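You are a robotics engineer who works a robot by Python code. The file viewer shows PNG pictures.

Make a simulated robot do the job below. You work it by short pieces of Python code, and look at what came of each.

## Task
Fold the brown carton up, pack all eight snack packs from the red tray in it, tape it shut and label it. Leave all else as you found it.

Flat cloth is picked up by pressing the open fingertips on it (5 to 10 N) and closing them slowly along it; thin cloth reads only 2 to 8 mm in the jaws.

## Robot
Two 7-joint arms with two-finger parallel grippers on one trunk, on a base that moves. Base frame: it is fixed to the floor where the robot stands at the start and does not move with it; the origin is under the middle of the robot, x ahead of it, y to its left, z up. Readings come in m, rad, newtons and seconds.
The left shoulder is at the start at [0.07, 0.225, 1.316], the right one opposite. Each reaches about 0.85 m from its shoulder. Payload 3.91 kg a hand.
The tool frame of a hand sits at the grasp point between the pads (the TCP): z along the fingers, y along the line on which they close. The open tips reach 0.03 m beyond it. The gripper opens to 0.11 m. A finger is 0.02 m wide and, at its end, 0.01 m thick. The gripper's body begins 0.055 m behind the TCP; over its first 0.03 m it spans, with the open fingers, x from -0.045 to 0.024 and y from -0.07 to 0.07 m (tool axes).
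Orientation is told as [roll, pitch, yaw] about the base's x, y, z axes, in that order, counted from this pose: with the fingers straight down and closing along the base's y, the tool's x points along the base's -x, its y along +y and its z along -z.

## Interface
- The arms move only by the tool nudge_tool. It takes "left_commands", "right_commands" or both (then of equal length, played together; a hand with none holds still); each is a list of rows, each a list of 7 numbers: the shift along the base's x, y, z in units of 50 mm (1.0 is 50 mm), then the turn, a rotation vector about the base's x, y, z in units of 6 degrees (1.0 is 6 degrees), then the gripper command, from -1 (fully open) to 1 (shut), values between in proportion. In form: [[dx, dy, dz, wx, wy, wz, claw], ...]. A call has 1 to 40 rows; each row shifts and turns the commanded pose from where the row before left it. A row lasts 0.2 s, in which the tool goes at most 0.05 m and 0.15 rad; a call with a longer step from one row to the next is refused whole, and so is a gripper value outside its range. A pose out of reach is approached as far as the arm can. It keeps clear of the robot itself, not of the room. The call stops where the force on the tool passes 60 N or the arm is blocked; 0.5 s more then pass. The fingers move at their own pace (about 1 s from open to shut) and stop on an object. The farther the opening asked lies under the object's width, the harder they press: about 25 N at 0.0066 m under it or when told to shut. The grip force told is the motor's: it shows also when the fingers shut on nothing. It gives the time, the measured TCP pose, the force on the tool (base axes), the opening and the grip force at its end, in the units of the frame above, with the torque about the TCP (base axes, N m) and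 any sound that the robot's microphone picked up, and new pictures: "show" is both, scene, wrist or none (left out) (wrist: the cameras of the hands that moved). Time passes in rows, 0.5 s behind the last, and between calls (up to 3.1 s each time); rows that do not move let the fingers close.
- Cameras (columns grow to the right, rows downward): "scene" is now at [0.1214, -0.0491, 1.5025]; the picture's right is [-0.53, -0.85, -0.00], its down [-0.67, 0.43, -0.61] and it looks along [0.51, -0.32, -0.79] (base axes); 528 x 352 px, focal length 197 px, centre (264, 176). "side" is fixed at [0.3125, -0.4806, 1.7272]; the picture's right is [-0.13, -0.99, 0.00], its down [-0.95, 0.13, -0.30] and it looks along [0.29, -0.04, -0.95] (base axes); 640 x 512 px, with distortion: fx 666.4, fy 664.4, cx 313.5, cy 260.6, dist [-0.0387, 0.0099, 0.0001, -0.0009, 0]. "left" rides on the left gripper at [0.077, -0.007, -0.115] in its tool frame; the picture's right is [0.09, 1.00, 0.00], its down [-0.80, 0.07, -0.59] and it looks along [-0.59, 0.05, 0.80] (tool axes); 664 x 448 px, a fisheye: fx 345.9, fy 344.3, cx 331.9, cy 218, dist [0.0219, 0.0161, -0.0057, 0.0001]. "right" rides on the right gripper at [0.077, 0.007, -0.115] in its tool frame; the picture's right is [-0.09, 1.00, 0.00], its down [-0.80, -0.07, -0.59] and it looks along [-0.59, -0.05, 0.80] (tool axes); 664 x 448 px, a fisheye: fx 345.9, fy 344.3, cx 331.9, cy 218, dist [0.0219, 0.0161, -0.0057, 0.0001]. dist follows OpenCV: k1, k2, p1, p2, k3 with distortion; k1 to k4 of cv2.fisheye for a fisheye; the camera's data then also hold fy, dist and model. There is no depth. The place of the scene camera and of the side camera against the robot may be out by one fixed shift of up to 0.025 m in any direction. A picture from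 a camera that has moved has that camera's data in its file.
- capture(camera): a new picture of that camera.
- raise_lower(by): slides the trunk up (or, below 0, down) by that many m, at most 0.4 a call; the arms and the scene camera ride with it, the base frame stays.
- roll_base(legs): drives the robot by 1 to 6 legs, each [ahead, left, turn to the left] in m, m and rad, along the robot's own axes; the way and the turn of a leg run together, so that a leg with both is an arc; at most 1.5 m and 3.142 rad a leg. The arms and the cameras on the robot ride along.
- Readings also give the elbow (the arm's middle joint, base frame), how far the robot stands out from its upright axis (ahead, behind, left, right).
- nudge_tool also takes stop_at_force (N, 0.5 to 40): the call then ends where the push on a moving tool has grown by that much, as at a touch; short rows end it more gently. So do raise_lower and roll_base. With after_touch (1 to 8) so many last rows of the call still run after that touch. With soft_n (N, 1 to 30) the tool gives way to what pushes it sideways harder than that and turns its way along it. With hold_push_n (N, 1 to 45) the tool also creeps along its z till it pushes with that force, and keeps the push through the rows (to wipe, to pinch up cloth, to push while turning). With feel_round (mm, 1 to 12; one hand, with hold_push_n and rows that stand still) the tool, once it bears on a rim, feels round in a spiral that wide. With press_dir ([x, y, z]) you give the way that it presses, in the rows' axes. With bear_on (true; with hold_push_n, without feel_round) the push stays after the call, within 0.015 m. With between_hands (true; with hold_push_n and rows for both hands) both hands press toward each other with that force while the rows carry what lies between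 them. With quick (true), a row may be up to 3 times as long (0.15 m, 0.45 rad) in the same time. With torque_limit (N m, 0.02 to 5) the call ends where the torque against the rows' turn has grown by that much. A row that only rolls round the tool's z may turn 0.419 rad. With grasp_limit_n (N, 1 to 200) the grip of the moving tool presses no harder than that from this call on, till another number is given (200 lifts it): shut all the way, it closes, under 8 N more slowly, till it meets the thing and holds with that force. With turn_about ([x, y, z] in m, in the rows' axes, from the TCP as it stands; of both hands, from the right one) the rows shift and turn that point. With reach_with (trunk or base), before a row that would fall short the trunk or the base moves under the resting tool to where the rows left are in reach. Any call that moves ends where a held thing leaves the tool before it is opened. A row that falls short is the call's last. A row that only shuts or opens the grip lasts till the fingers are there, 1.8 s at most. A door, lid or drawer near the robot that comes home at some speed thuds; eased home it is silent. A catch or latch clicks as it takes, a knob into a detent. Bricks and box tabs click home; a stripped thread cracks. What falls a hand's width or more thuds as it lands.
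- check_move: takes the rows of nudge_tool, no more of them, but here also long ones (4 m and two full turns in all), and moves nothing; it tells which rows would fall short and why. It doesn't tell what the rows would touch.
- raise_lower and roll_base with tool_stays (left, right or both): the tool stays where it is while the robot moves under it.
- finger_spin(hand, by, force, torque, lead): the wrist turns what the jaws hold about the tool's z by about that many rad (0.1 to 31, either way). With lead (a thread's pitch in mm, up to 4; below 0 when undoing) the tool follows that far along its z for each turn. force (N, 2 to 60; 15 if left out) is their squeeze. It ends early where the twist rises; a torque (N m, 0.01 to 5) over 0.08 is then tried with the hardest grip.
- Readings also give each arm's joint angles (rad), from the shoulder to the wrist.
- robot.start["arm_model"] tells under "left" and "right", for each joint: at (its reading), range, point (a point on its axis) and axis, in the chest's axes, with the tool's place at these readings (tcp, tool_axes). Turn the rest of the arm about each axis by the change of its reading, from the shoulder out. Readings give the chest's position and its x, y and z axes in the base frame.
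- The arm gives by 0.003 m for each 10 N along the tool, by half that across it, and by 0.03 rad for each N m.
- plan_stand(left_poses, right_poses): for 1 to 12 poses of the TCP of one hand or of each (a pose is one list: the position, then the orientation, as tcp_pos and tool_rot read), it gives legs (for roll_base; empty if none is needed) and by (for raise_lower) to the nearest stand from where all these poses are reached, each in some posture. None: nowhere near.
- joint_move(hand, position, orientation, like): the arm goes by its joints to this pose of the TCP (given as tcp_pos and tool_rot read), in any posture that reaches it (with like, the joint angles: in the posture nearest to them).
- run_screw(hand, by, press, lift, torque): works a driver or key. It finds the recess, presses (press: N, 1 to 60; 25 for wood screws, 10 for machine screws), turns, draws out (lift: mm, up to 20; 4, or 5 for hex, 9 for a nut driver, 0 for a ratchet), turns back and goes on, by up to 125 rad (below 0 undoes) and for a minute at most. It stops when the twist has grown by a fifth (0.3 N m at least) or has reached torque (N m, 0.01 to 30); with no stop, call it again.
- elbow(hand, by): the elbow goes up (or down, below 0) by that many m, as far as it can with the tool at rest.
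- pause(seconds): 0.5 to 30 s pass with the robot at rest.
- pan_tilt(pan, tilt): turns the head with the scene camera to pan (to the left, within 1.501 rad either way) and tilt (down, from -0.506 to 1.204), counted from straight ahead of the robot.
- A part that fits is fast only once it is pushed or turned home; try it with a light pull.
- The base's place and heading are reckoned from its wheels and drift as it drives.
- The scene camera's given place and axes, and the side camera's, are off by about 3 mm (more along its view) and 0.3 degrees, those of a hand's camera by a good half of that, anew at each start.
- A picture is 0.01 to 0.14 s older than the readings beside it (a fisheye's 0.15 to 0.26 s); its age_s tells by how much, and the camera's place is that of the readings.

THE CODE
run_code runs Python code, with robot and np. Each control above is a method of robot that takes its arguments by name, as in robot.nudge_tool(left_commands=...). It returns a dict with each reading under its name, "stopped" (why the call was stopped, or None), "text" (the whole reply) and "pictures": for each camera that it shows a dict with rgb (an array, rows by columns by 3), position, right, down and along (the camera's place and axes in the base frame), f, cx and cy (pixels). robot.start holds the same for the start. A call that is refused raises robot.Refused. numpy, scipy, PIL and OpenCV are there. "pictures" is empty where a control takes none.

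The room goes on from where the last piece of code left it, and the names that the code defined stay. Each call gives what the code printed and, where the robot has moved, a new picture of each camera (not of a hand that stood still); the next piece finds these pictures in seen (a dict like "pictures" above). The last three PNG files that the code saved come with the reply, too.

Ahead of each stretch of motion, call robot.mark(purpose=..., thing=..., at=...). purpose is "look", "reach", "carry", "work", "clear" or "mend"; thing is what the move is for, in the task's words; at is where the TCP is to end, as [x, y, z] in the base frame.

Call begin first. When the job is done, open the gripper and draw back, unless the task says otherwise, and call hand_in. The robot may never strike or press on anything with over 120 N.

Request:
begin()

```text
The code runs in /workdir/runs/start0.
clock: 0.0
left_tcp_pos: [0.4392, -0.033, 0.9764]
left_tool_rot: [-0.001, -0.002, 0.0]
left_force: [-0.5, -0.7, -0.3]
left_wrist_torque: [0.02, -0.05, 0.01]
left_grip_width: 0.1097
left_grip_force: 0.2
left_joint angles: [0.305, -0.138, -0.654, 1.649, 0.204, -1.983, 0.476]
left_elbow: [0.174, 0.174, 1.0402]
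right_tcp_pos: [0.3782, -0.4169, 1.0232]
right_tool_rot: [0.0, -0.001, 0.002]
right_force: [0.7, -0.2, 0.6]
right_wrist_torque: [0.03, 0.02, -0.01]
right_grip_width: 0.1097
right_grip_force: 0.0
right_joint angles: [-0.524, 1.817, 0.267, 1.958, -1.244, 0.098, 2.07]
right_elbow: [0.1254, -0.5143, 1.3728]
trunk travel left (down, up): [-0.811, 0.129]
robot x, y, heading: [-0.0003, 0.001, 0.004]
stands out: [0.49, 0.266, 0.286, 0.589]
chest position: [-0.0042, 0.0001, 1.3185]
chest axes: [[1.0, 0.0, 0.0028], [0.0, 1.0, 0.0009], [-0.0028, -0.0009, 1.0]]
head pan, tilt: [-0.564, 0.92]
at 0 s; pictures: scene, right, left, side
```

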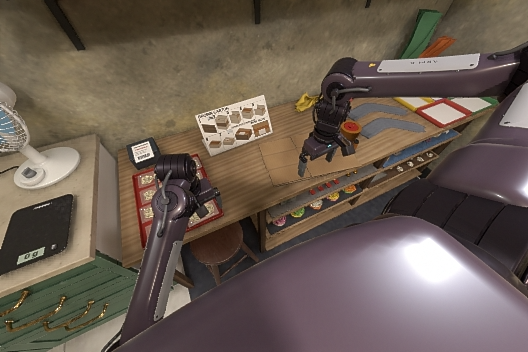

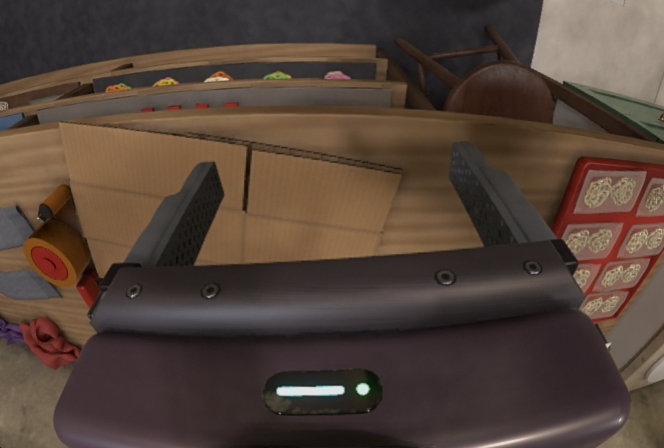

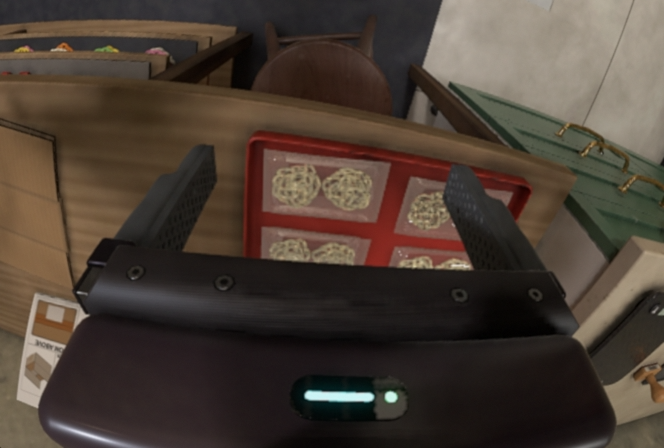

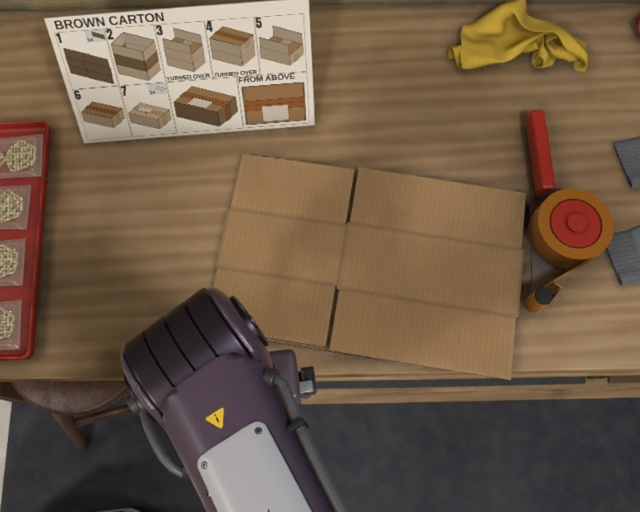

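```python
from PIL import Image
import cv2
print(robot.start.keys())
for k,v in robot.start['pictures'].items():
    print(k, {a:(b if a!='rgb' else b.shape) for a,b in v.items()})
print(robot.start['arm_model'])
def crop(p,box,s,name):
    im=Image.fromarray(p['rgb'] if isinstance(p,dict) else p).crop(box)
    im=im.resize((int(im.width*s),int(im.height*s)),Image.BICUBIC); im.save(name)
P=robot.start['pictures']
crop(P['side'],(35,0,325,150),5,'a.png')
crop(P['side'],(480,90,640,330),5,'b.png')
crop(P['scene'],(100,70,440,270),4,'c.png')
```

```text
dict_keys(['stopped', 'text', 'clock', 'left_tcp_pos', 'left_tool_rot', 'left_force', 'left_wrist_torque', 'left_grip_width', 'left_grip_force', 'left_joint angles', 'left_elbow', 'right_tcp_pos', 'right_tool_rot', 'right_force', 'right_wrist_torque', 'right_grip_width', 'right_grip_force', 'right_joint angles', 'right_elbow', 'trunk travel left (down, up)', 'robot x, y, heading', 'stands out', 'chest position', 'chest axes', 'head pan, tilt', 'pictures', 'arm_model'])
scene {'position': array([ 0.1214, -0.0491,  1.5025]), 'right': array([-0.5344, -0.8452, -0.0023]), 'down': array([-0.6708,  0.4257, -0.6073]), 'along': array([ 0.5143, -0.323 , -0.7945]), 'f': 196.9, 'cx': 264.0, 'cy': 176.0, 'age_s': 0.035, 'rgb': (352, 528, 3)}
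right {'position': array([ 0.3   , -0.4115,  1.1373]), 'right': array([0.0878, 0.9962, 0.0025]), 'down': array([ 0.7995, -0.072 ,  0.5963]), 'along': array([ 0.5942, -0.0503, -0.8027]), 'f': 345.9, 'cx': 331.9, 'cy': 218.0, 'fy': 344.3, 'dist': array([ 0.0219,  0.0161, -0.0057,  0.0001]), 'model': 'fisheye', 'age_s': 0.221, 'rgb': (448, 664, 3)}
left {'position': array([ 0.3632, -0.0407,  1.0898]), 'right': array([-8.750e-02,  9.961e-01,  1.000e-04]), 'down': array([0.7992, 0.0701, 0.597 ]), 'along': array([ 0.5947,  0.0524, -0.8023]), 'f': 345.9, 'cx': 331.9, 'cy': 218.0, 'fy': 344.3, 'dist': array([ 0.0219,  0.0161, -0.0057,  0.0001]), 'model': 'fisheye', 'age_s': 0.226, 'rgb': (448, 664, 3)}
side {'position': array([ 0.3125, -0.4806,  1.7272]), 'right': array([-0.1311, -0.9914,  0.    ]), 'down': array([-0.9467,  0.1252, -0.2968]), 'along': array([ 0.2943, -0.0389, -0.9549]), 'f': 666.4, 'cx': 313.5, 'cy': 260.6, 'fy': 664.4, 'dist': array([-0.0387,  0.0099,  0.0001, -0.0009,  0.    ]), 'model': 'radial', 'age_s': 0.016, 'rgb': (512, 640, 3)}
{'left': {'at': [0.30578, -0.13718, -0.6552, 1.64934, 0.20385, -1.98339, 0.47595], 'range': [[-1.15192, 2.96706], [-0.40143, 2.56563], [-2.56563, 2.56563], [0.03491, 2.51327], [-1.46608, 1.46608], [-2.00713, 2.00713], [-3.00197, 3.00197]], 'point': [[0.0737, 0.1562, -0.0025], [0.0737, 0.2262, -0.0026], [0.1003, 0.2138, -0.0877], [0.1771, 0.1728, -0.2799], [0.3855, 0.0008, -0.1871], [0.4467, -0.0307, -0.1573], [0.4464, -0.0307, -0.2123]], 'axis': [[0.0, -1.0, 0.0009], [0.9544, 0.0003, 0.2984], [-0.2956, 0.1377, 0.9453], [-0.6139, -0.7856, -0.0775], [-0.3521, 0.1845, 0.9176], [-0.4582, -0.8889, 0.003], [0.0047, 0.0009, 1.0]], 'slides': [False, False, False, False, False, False, False], 'tcp': [0.4458, -0.0308, -0.3473], 'tool_axes':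 [[-1.0, -0.0001, 0.0047], [-0.0001, 1.0, -0.0009], [-0.0047, -0.0009, -1.0]]}, 'right': {'at': [-0.52273, 1.81671, 0.26634, 1.95791, -1.24407, 0.09756, 2.06996], 'range': [[-1.15192, 2.96706], [-0.40143, 2.56563], [-2.56563, 2.56563], [0.03491, 2.51327], [-1.46608, 1.46608], [-2.00713, 2.00713], [-3.00197, 3.00197]], 'point': [[0.0737, -0.1538, -0.0023], [0.0737, -0.2238, -0.0022], [0.0847, -0.3111, 0.0168], [0.1296, -0.5135, 0.0559], [0.3801, -0.4098, -0.0344], [0.3832, -0.4163, -0.109], [0.383, -0.4164, -0.164]], 'axis': [[0.0, -1.0, 0.0009], [-0.865, 0.0004, 0.5018], [0.1222, -0.9697, 0.2114], [0.2418, 0.2357, 0.9413], [0.4765, -0.8739, 0.0964], [0.8782, 0.4783, -0.0045], [-0.0045, -0.0012, -1.0]], 'slides': [False, False, False, False, False, False, False], 'tcp': [0.3824, -0.4165, -0.299], 'tool_axes': [[-1.0, 0.0005, 0.0045], [0.0005, 1.0, -0.0012], [-0.0045, -0.0012, -1.0]]}}
at 0 s; pictures: a.png, b.png, c.png
```

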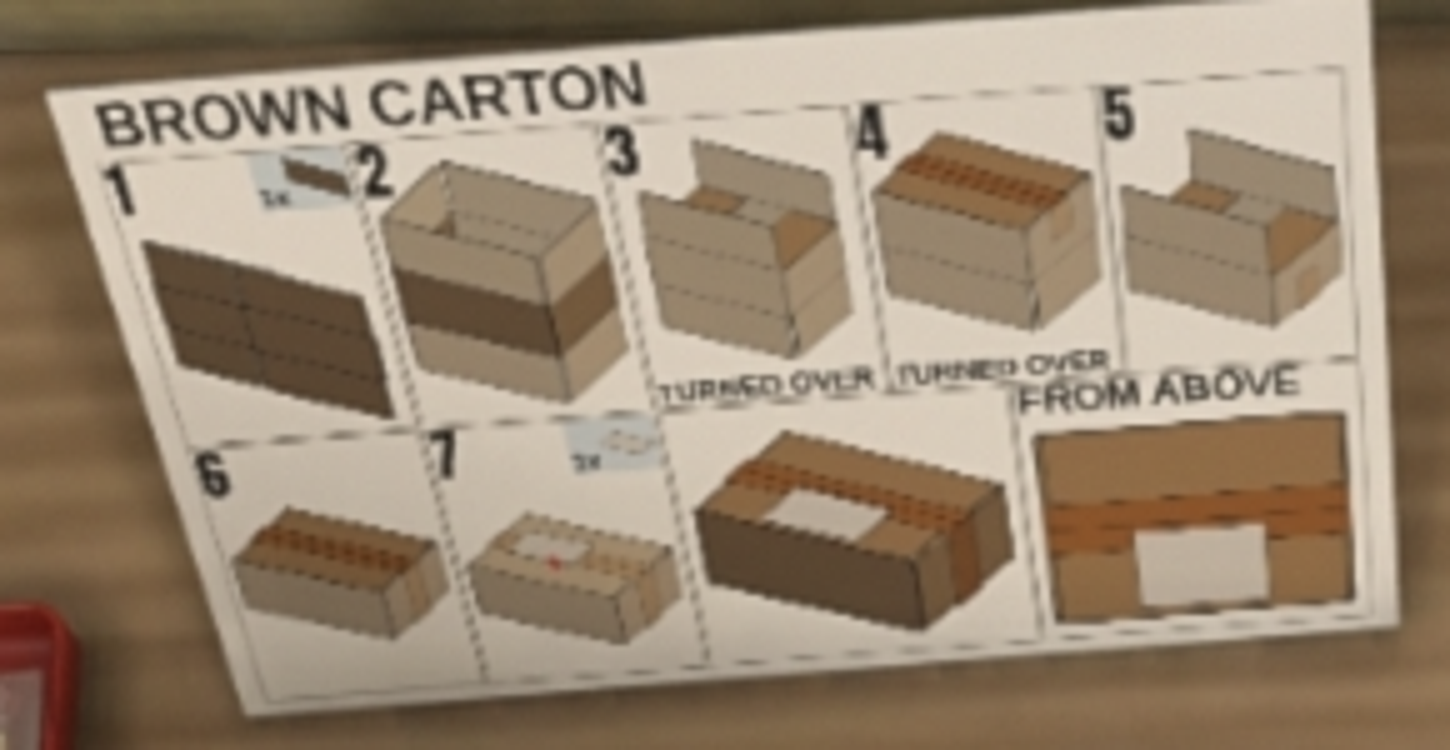

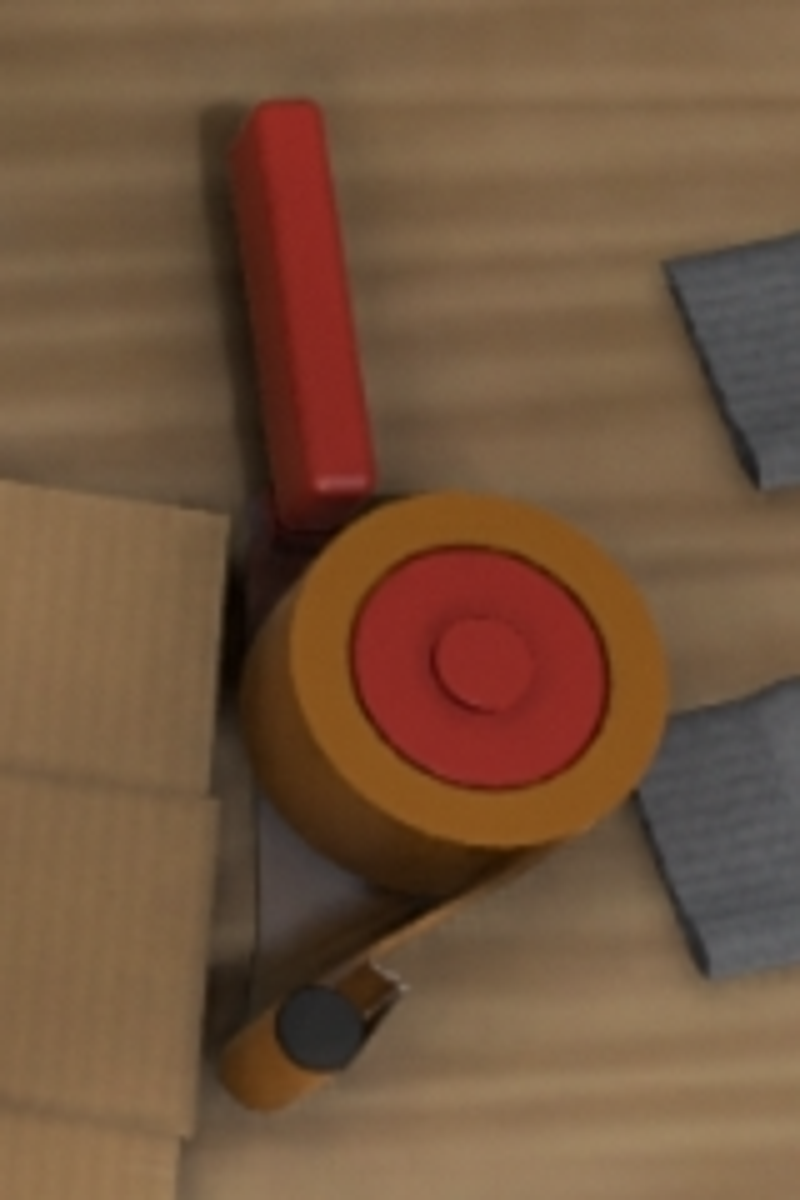

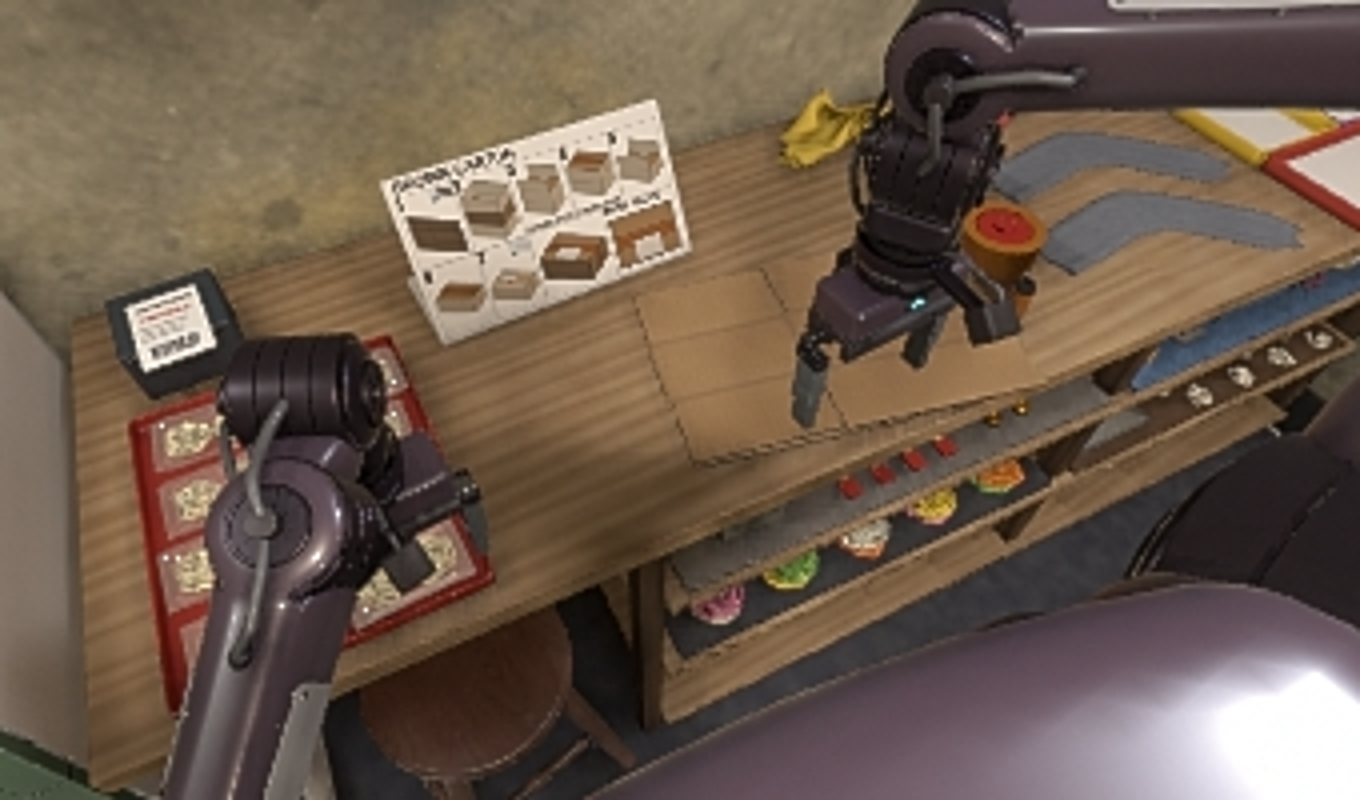

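```python
def cap(c):
    r=robot.capture(camera=c)
    return r['pictures'][c] if 'pictures' in r else r
def avg(c,n=6):
    ps=[cap(c) for i in range(n)]
    p=dict(ps[0]); p['rgb']=np.mean([q['rgb'].astype(float) for q in ps],0).round().astype(np.uint8); return p
def Kmat(p): return np.array([[p['f'],0,p['cx']],[0,p.get('fy',p['f']),p['cy']],[0,0,1.]])
def Rcam(p): return np.array([p['right'],p['down'],p['along']]).T
def ray(p,uv):
    uv=np.array(uv,float).reshape(-1,1,2); m=p.get('model')
    if m=='fisheye': n=cv2.fisheye.undistortPoints(uv,Kmat(p),np.array(p['dist'],float))
    elif m=='radial': n=cv2.undistortPoints(uv,Kmat(p),np.array(p['dist'],float))
    else: n=(uv-[p['cx'],p['cy']])/p['f']
    n=n.reshape(-1,2); d=np.c_[n,np.ones(len(n))]@Rcam(p).T
    d/=np.linalg.norm(d,axis=1)[:,None]
    return d[0] if len(d)==1 else d
def onz(p,uv,z):
    d=ray(p,uv); o=np.array(p['position'])
    if d.ndim==1: return o+d*(z-o[2])/d[2]
    return o+d*((z-o[2])/d[:,2])[:,None]
def proj(p,X):
    X=np.array(X,float).reshape(-1,3); c=(X-p['position'])@Rcam(p); m=p.get('model')
    if m=='fisheye':
        r=np.hypot(c[:,0],c[:,1]); th=np.arctan2(r,c[:,2]); k=p['dist']
        td=th*(1+k[0]*th**2+k[1]*th**4+k[2]*th**6+k[3]*th**8)
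        uv=np.c_[p['f']*td*c[:,0]/r+p['cx'],p['fy']*td*c[:,1]/r+p['cy']]
    elif m=='radial':
        uv=cv2.projectPoints(c,np.zeros(3),np.zeros(3),Kmat(p),np.array(p['dist'],float))[0].reshape(-1,2)
    else: uv=c[:,:2]/c[:,2:]*p['f']+[p['cx'],p['cy']]
    return uv[0] if len(uv)==1 else uv
def tri(*obs):
    A=np.zeros((3,3));b=np.zeros(3)
    for p,uv in obs:
        d=ray(p,uv);M=np.eye(3)-np.outer(d,d);A+=M;b+=M@np.array(p['position'])
    X=np.linalg.solve(A,b)
    return X.round(4),[np.round(proj(p,X)-uv,1).tolist() for p,uv in obs]
from PIL import ImageDraw
def crop(p,box,s,name,grid=20,pts=None,gain=1.0,lines=None):
    a=p['rgb'] if isinstance(p,dict) else p
    if gain!=1: a=(255*(a/255.)**(1/gain)).clip(0,255).astype(np.uint8)
    im=Image.fromarray(a).crop(box)
    im=im.resize((int(im.width*s),int(im.height*s)),Image.BICUBIC)
    d=ImageDraw.Draw(im)
    if grid:
        for u in range((box[0]//grid+1)*grid,box[2],grid):
            x=(u+.5-box[0])*s; d.line([x,0,x,8],fill='yellow'); d.text((x+2,8),str(u),fill='yellow')
            for v in range((box[1]//grid+1)*grid,box[3],grid):
                y=(v+.5-box[1])*s; d.ellipse([x-1,y-1,x+1,y+1],fill='cyan')
        for v in range((box[1]//grid+1)*grid,box[3],grid):
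            y=(v+.5-box[1])*s; d.line([0,y,8,y],fill='yellow'); d.text((10,y-5),str(v),fill='yellow')
    if pts is not None:
        for u,v in np.array(pts).reshape(-1,2):
            x=(u+.5-box[0])*s;y=(v+.5-box[1])*s; d.ellipse([x-3,y-3,x+3,y+3],outline='lime')
    if lines is not None:
        for L in lines:
            d.line([((u+.5-box[0])*s,(v+.5-box[1])*s) for u,v in L],fill='lime',width=1)
    im.save(name)
S0={c:avg(c) for c in ['side','scene','left','right']}
crop(S0['side'],(190,130,640,410),3.4,'a.png')
crop(S0['right'],(0,90,440,340),3.5,'b.png',gain=1.3)
crop(S0['left'],(0,90,600,420),2.6,'c.png',gain=1.3)
```

```text
at 0 s; pictures: a.png, b.png, c.png
```

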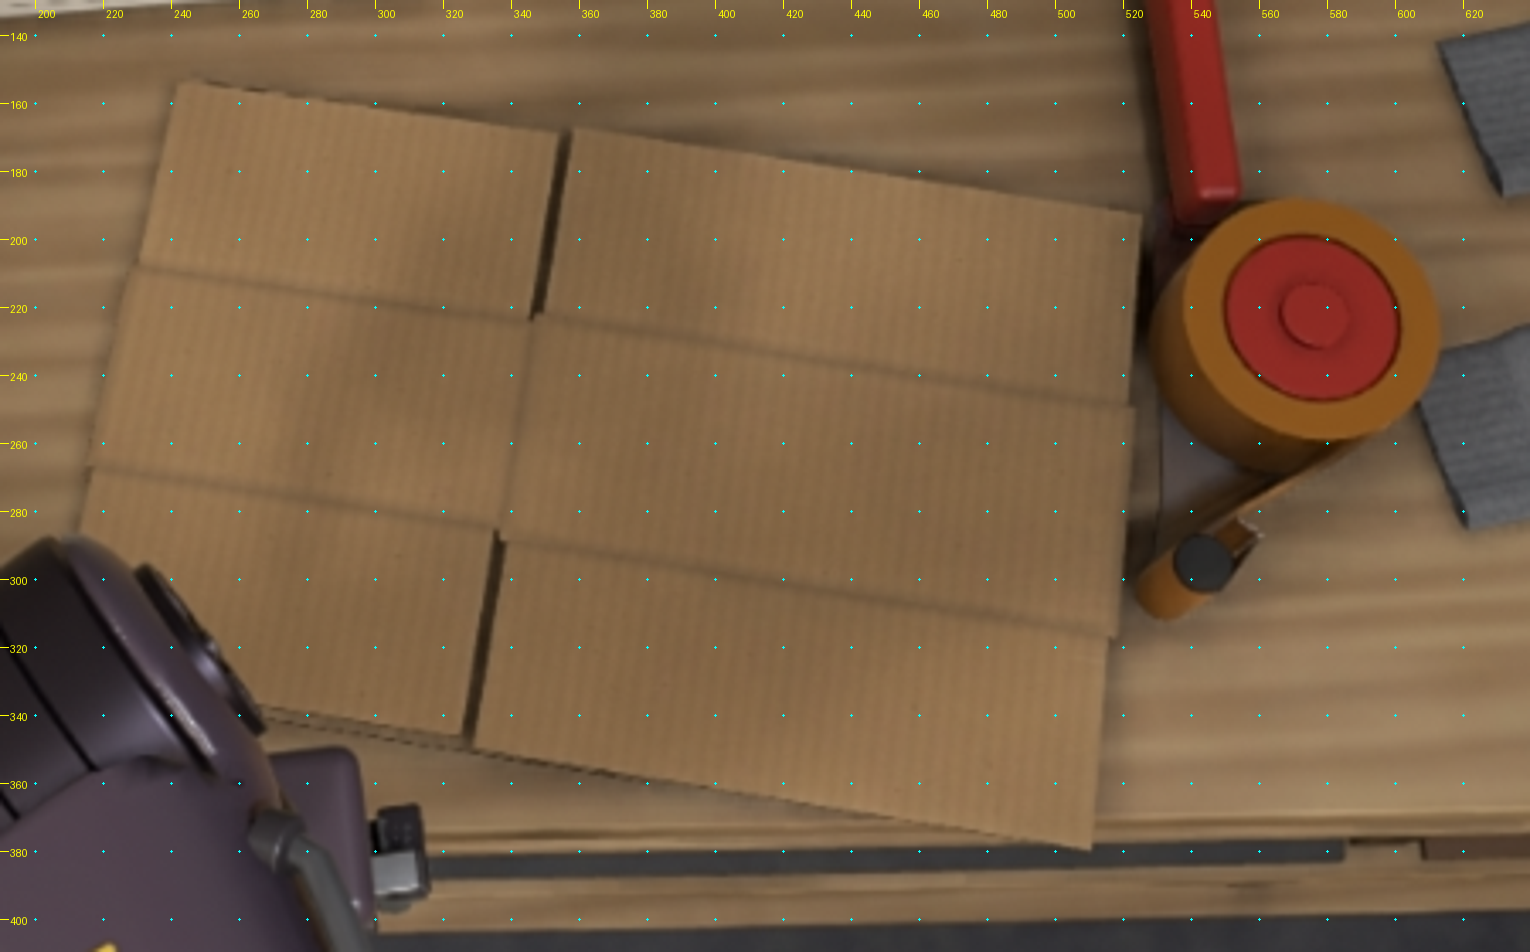

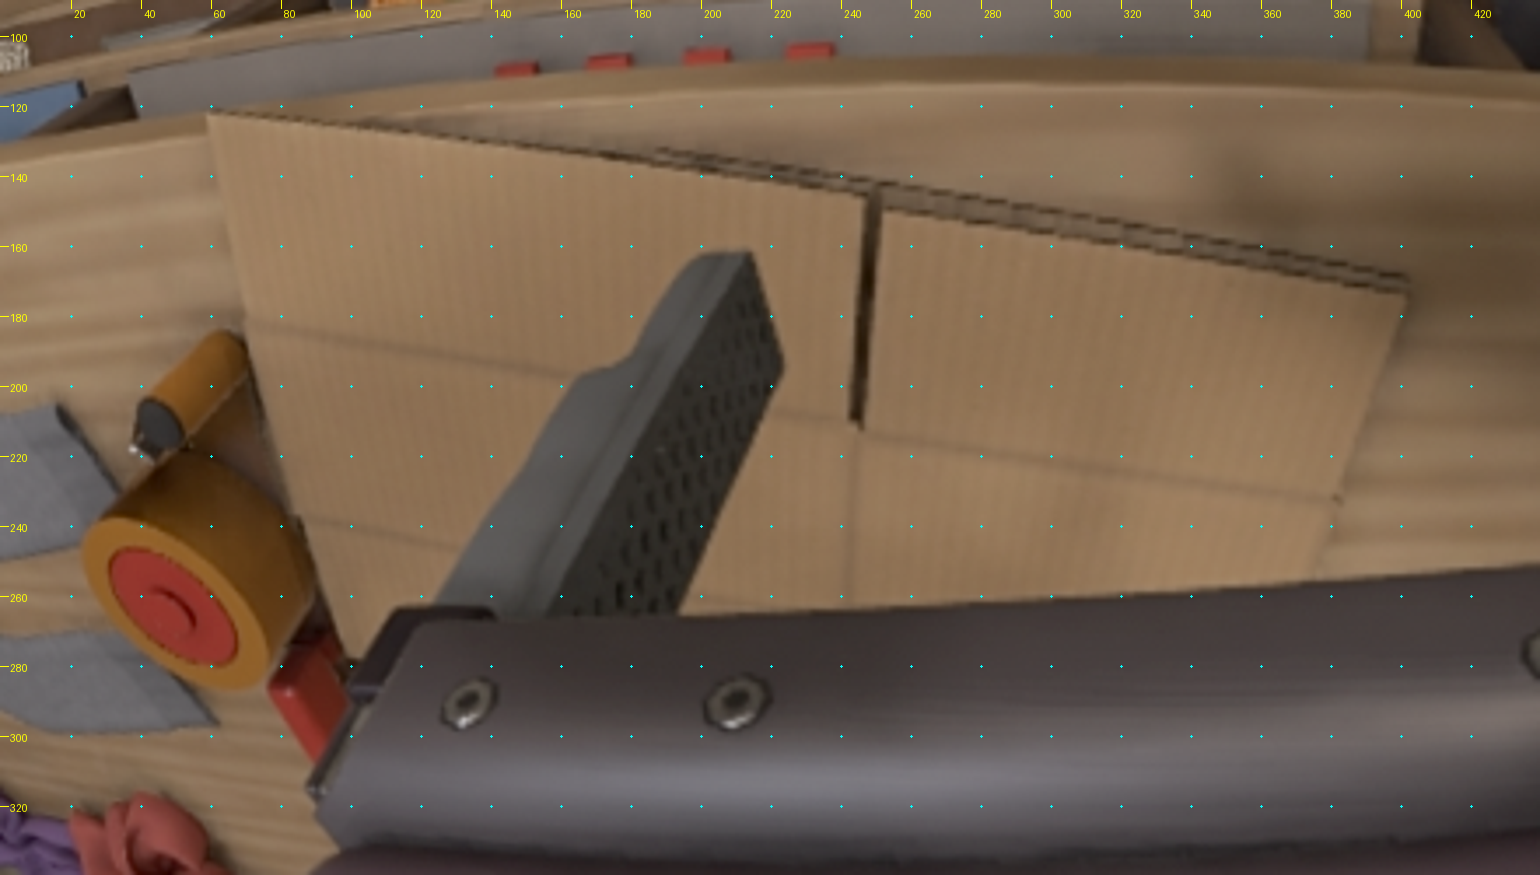

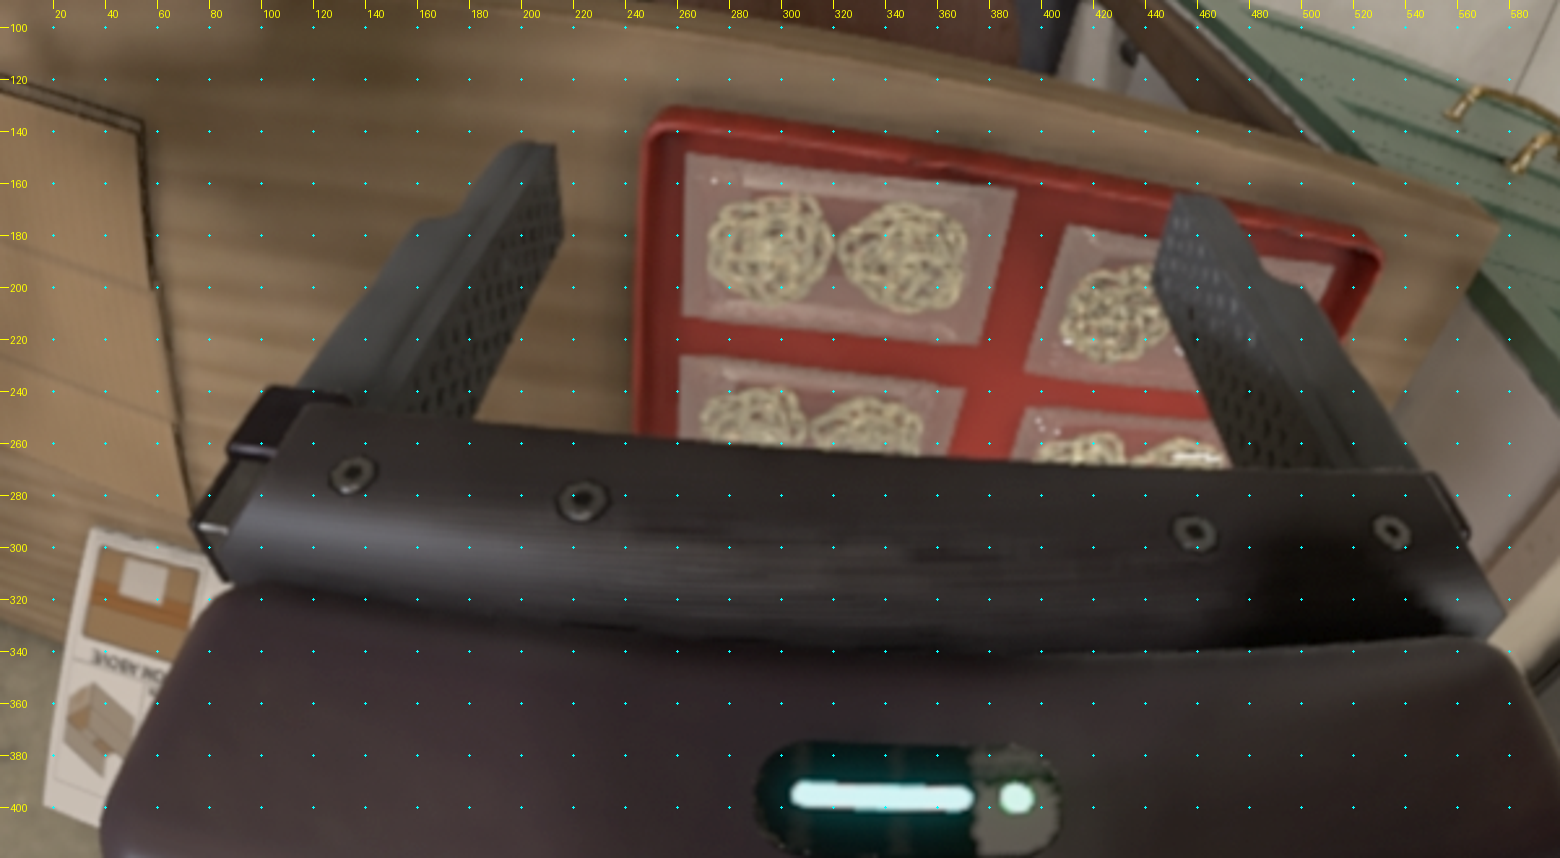

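```python
sd,sc,L,R=S0['side'],S0['scene'],S0['left'],S0['right']
print('near-left corner top', tri((R,(402,173)),(L,(52.5,141))), tri((R,(402,173)),(L,(52.5,141)),(sc,(274.5,185.5))))
print('near-right', tri((R,(59,122)),(sd,(510.5,379.5))))
print('slot near end', tri((R,(246,145)),(sd,(329,349.5))))
print('slot near root', tri((R,(244.5,211)),(sd,(336.5,287))))
print('crease near left', tri((R,(381,232)),(sd,(217,266.5))), tri((R,(381,232)),(L,(58,200))))
print('roller top', tri((R,(45.5,211)),(sd,(543.5,295))))
print('hub top', tri((R,(47.5,265)),(sd,(577.5,222))))
print('tray corner', tri((L,(250,134)),(sd,(31,357))))
print('card br', tri((L,(35,293)),(sd,(314.5,125))), tri((L,(16.5,399)),(sd,(309,0))))
crop(sc,(110,80,290,260),8,'a.png',grid=10)
crop(sc,(250,80,430,220),8,'b.png',grid=10)
crop(sd,(0,0,330,400),3.5,'c.png')
```

```text
near-left corner top (array([ 0.5012, -0.3466,  0.7907]), [[0.0, 1.7], [0.2, -1.7]]) (array([ 0.5041, -0.3467,  0.7926]), [[0.2, 4.7], [-0.2, 1.3], [0.7, 1.5]])
near-right (array([ 0.3852, -0.7749,  0.7773]), [[2.6, 4.9], [2.0, 5.0]])
slot near end (array([ 0.4705, -0.5293,  0.7458]), [[3.7, 2.8], [3.1, 2.4]])
slot near root (array([ 0.5642, -0.5525,  0.7528]), [[2.5, 1.4], [2.3, 1.2]])
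crease near left (array([ 0.6272, -0.3686,  0.739 ]), [[-1.8, 0.0], [-1.8, 0.1]]) (array([ 0.5855, -0.3718,  0.7912]), [[0.0, 0.6], [0.1, -0.6]])
roller top (array([ 0.4928, -0.8352,  0.8193]), [[2.9, 3.6], [2.7, 4.1]])
hub top (array([ 0.5949, -0.9103,  0.8207]), [[2.4, 2.3], [2.6, 3.0]])
tray corner (array([ 0.5039, -0.1054,  0.7864]), [[2.5, 8.6], [2.7, 5.4]])
card br (array([ 0.8182, -0.5531,  0.7867]), [[1.7, 3.4], [2.5, 3.7]]) (array([ 0.9167, -0.5578,  0.9636]), [[1.6, 2.4], [2.4, 2.9]])
at 0 s; pictures: a.png, b.png, c.png
```

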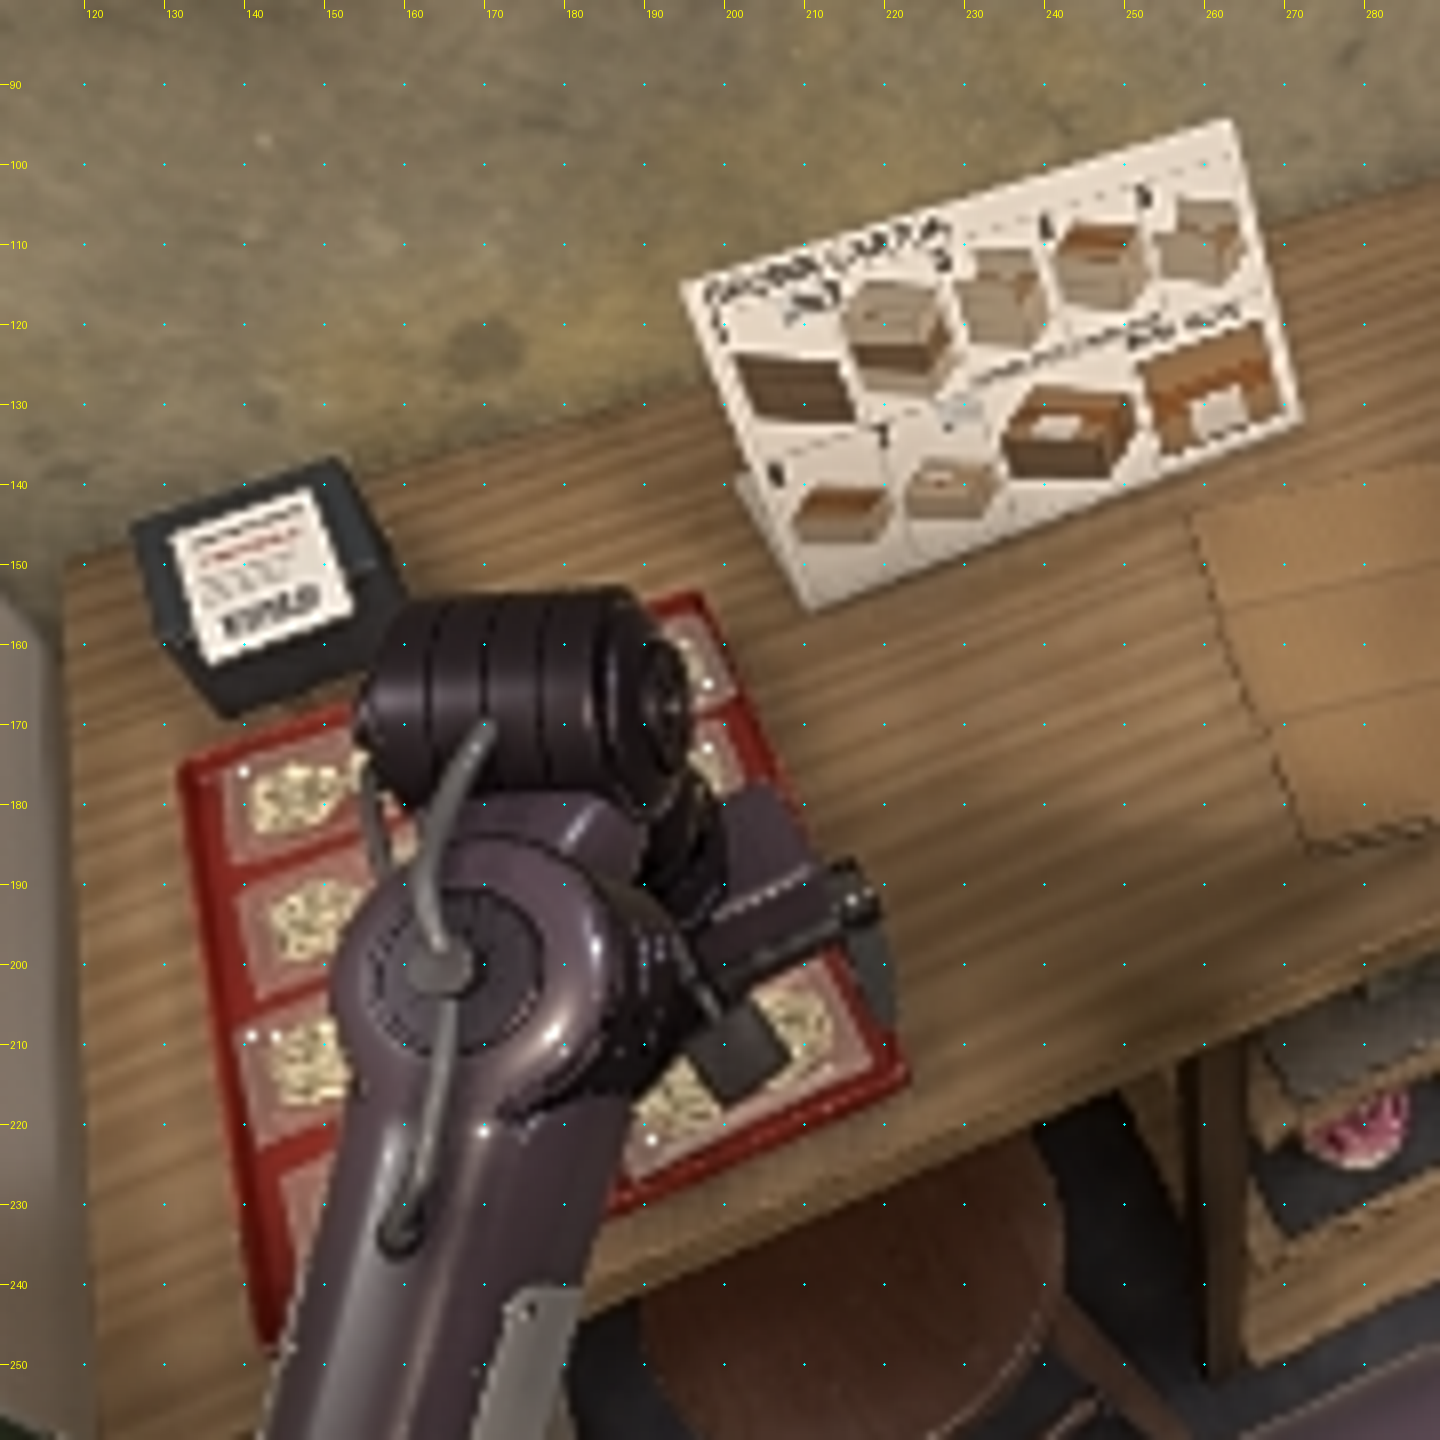

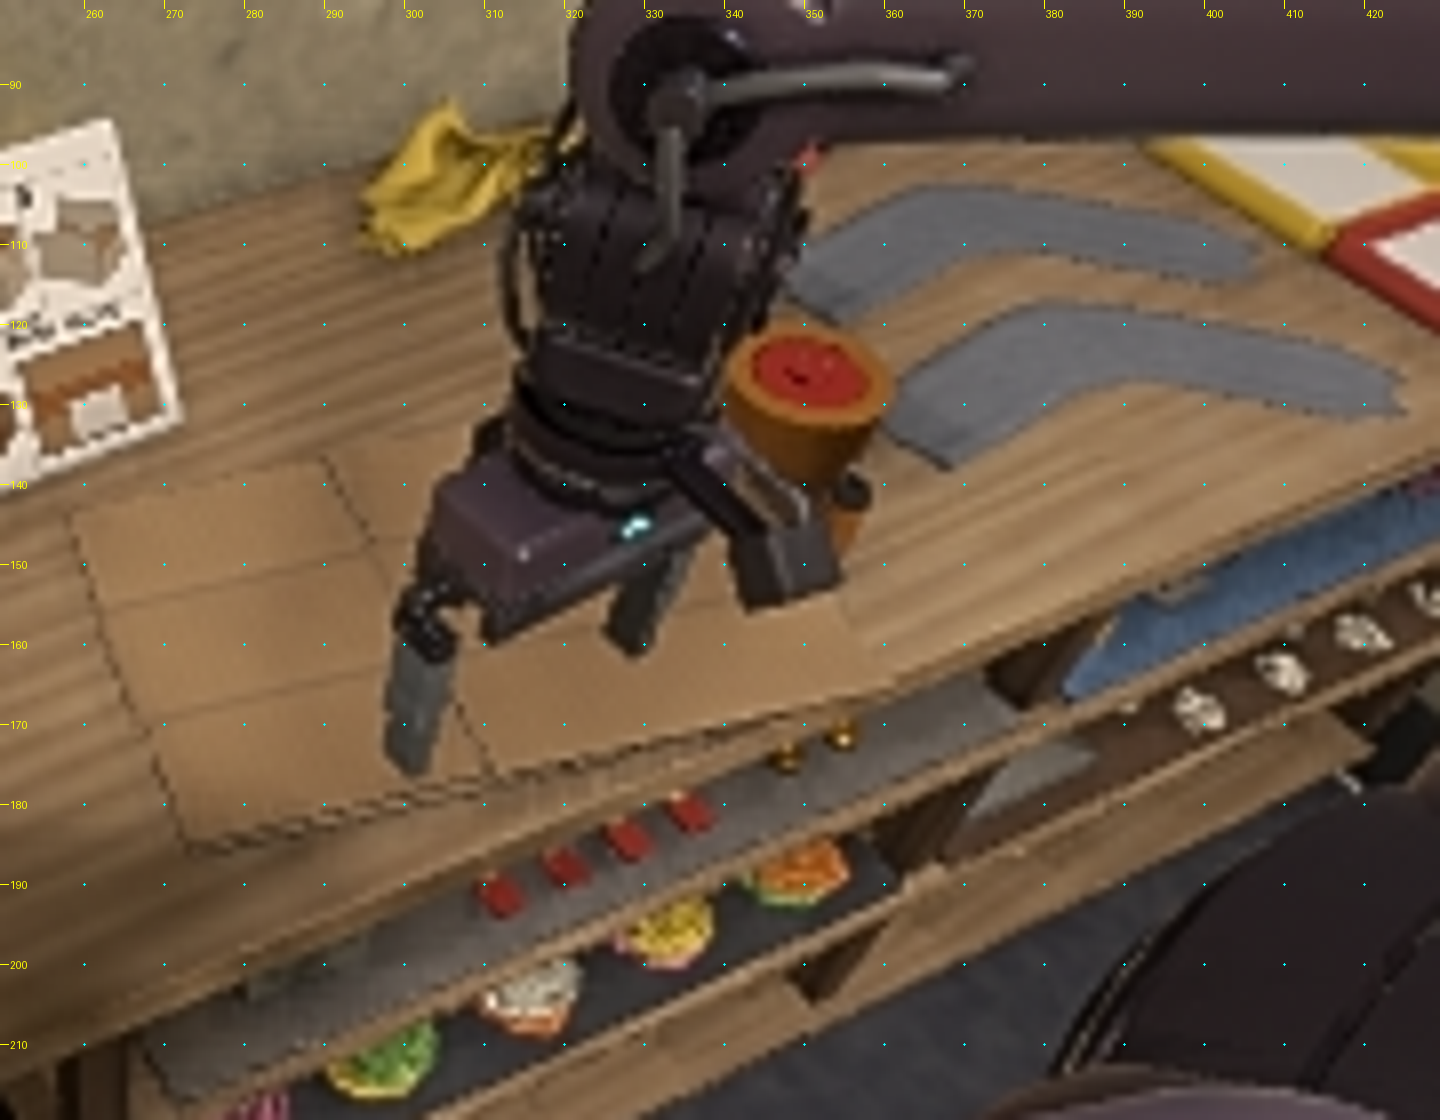

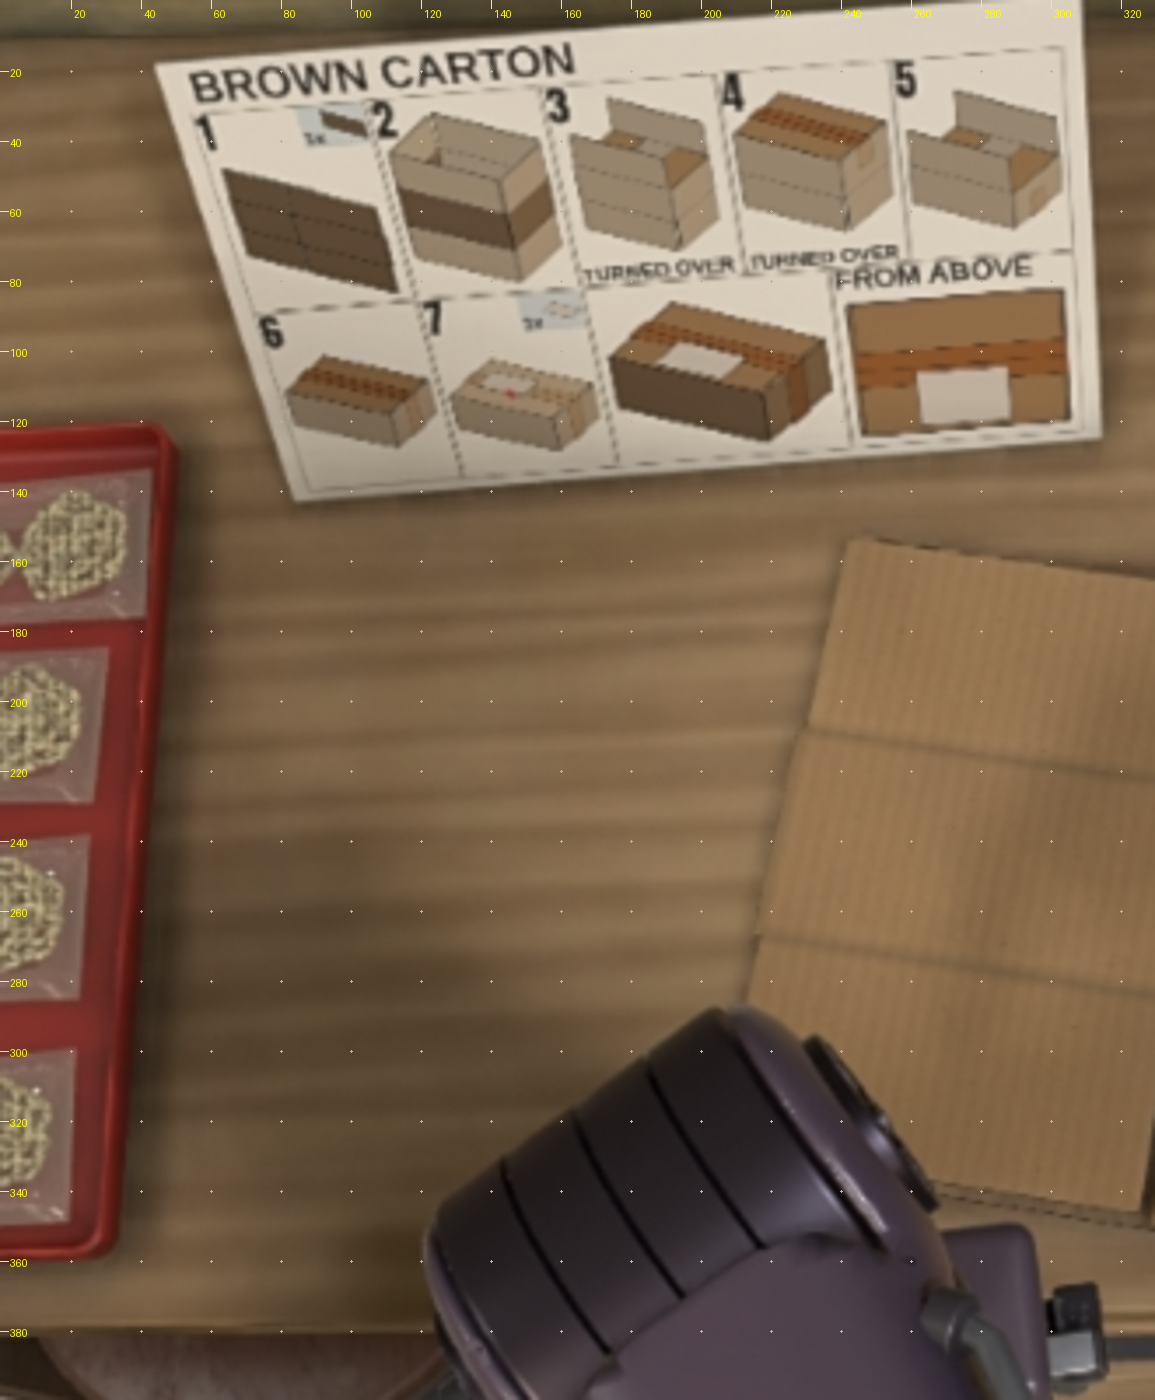

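```python
from scipy.optimize import least_squares
from scipy.spatial.transform import Rotation as Rot
obs={
 'nl':[('right',(402,173)),('left',(52.5,141)),('scene',(273.5,185.5))],
 'nr':[('right',(59,122)),('side',(510.5,379.5)),('scene',(361,164.5))],
 'slotend':[('right',(247,145)),('side',(328.5,349.5)),('scene',(312,176.5))],
 'slotroot':[('right',(244.5,211)),('side',(336.5,287))],
 'cnl':[('right',(381,232)),('side',(217,266.5)),('left',(58,200)),('scene',(268,170))],
 'cfl':[('side',(230,207.5)),('left',(67.5,252)),('scene',(262,155.7))],
 'fl':[('side',(242,154)),('scene',(258,143.5))],
 'fslot':[('side',(356,167.5)),('scene',(290,136.5))],
 'roller':[('right',(45.5,211)),('side',(543.5,295)),('scene',(355.7,140.7))],
 'hub':[('right',(47.5,265)),('side',(577.5,222)),('scene',(351,125))],
 'cardbr':[('left',(35,293)),('side',(314.5,124.5)),('scene',(272.5,132))],
 'cardtr':[('left',(16.5,399)),('side',(308.5,-1.5)),('scene',(263.3,94.3))],
 'cardtl':[('side',(43.5,18)),('scene',(194.3,115))],
 'cardbl':[('side',(84,143)),('scene',(210.5,156))],
 'pack':[('left',(263.5,148)),('side',(19,348.5)),('scene',(218.7,212.3))],
 'sock':[('right',(17,205.5)),('side',(621,285)),('scene',(368,138))],
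 'sock2':[('right',(62,296)),('side',(612,142))],
}
def adj(p,sh,rv):
    q=dict(p); Rm=Rot.from_rotvec(rv).as_matrix()
    q['position']=np.array(p['position'])+sh
    for k in ['right','down','along']: q[k]=Rm@np.array(p[k])
    return q
names=list(obs); cams=['side','scene','left','right']
X0=np.array([tri(*[(S0[c],uv) for c,uv in obs[n]])[0] for n in names])
def res(x,show=False):
    cp=x[:24].reshape(4,6); X=x[27:].reshape(-1,3); common=x[24:27]
    C={c:adj(S0[c],cp[i,:3]+(common if i<2 else 0),cp[i,3:]) for i,c in enumerate(cams)}
    r=[]
    for n,Xi in zip(names,X):
        for c,uv in obs[n]:
            e=proj(C[c],Xi)-uv; r+=list(e/0.7)
            if show: print(n,c,e.round(1),end='; ')
        if show: print(Xi.round(4))
    r+=list(common/0.015)
    for i,c in enumerate(cams):
        r+=list(cp[i,:3]/(0.004 if i<2 else 0.002)); r+=list(cp[i,3:]/(0.004 if i<2 else 0.003))
    return np.array(r)
o=least_squares(res,np.r_[np.zeros(27),X0.ravel()],loss='soft_l1')
res(o.x,True); print(o.x[:24].reshape(4,6).round(4),o.x[24:27].round(4))
```

```text
nl right [-0.   0.4]; nl left [ 0.  -0.5]; nl scene [-0.2 -0.2]; [ 0.5022 -0.3473  0.7887]
nr right [-0.2 -0.2]; nr side [-0.1 -0.4]; nr scene [0.3 0.3]; [ 0.3746 -0.7623  0.7932]
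slotend right [0.1 0.1]; slotend side [0.2 0.2]; slotend scene [-0.3 -0.1]; [ 0.4471 -0.5184  0.7941]
slotroot right [0.2 0.1]; slotroot side [0.2 0.1]; [ 0.5354 -0.5417  0.7937]
cnl right [-0.4 -0.2]; cnl side [-0.1  0.8]; cnl left [0.1 1. ]; cnl scene [-0.4  0. ]; [ 0.5881 -0.3733  0.7888]
cfl side [-0.2 -0.4]; cfl left [-0.2 -0.4]; cfl scene [0.  0.1]; [ 0.6803 -0.4     0.7876]
fl side [0. 0.]; fl scene [-0.2 -0.1]; [ 0.7638 -0.4266  0.7911]
fslot side [0.1 0.1]; fslot scene [-0.6 -0.3]; [ 0.7179 -0.5964  0.7941]
roller right [-0.1  0. ]; roller side [-0.1 -0.1]; roller scene [0.2 0.4]; [ 0.4779 -0.8187  0.8353]
hub right [-0.1 -0.1]; hub side [-0.1 -0.1]; hub scene [0.  0.1]; [ 0.5762 -0.8908  0.8367]
cardbr left [ 0. -0.]; cardbr side [0.  0.1]; cardbr scene [-0.  -0.2]; [ 0.8013 -0.5434  0.7892]
cardtr left [ 0.1 -0. ]; cardtr side [-0.   0.1]; cardtr scene [ 0.1 -0.4]; [ 0.8995 -0.5476  0.9622]
cardtl side [-0. -0.]; cardtl scene [0.1 0.1]; [ 0.9136 -0.189   0.9643]
cardbl side [0. 0.]; cardbl scene [-0. -0.]; [ 0.8164 -0.1842  0.7871]
pack left [0.  0.1]; pack side [-0.1 -0. ]; pack scene [0.6 0.2]; [ 0.5008 -0.0907  0.8015]
sock right [-0.3 -0.5]; sock side [-0.2 -0.5]; sock scene [ 0.3 -0.2]; [ 0.4897 -0.9565  0.782 ]
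sock2 right [1.  0.5]; sock2 side [0.4 0.5]; [ 0.718  -1.0056  0.7796]
[[-0.0006  0.0007 -0.0034  0.0011  0.0018  0.0059]
 [-0.0002 -0.0007  0.0026 -0.0022 -0.0023 -0.0011]
 [-0.0004  0.0006 -0.0008  0.0012  0.0009 -0.0003]
 [ 0.0006 -0.0007  0.0009 -0.0005 -0.0009 -0.0016]] [-0.0158  0.0011 -0.0062]
at 0 s; pictures: none, as the robot has not moved
```

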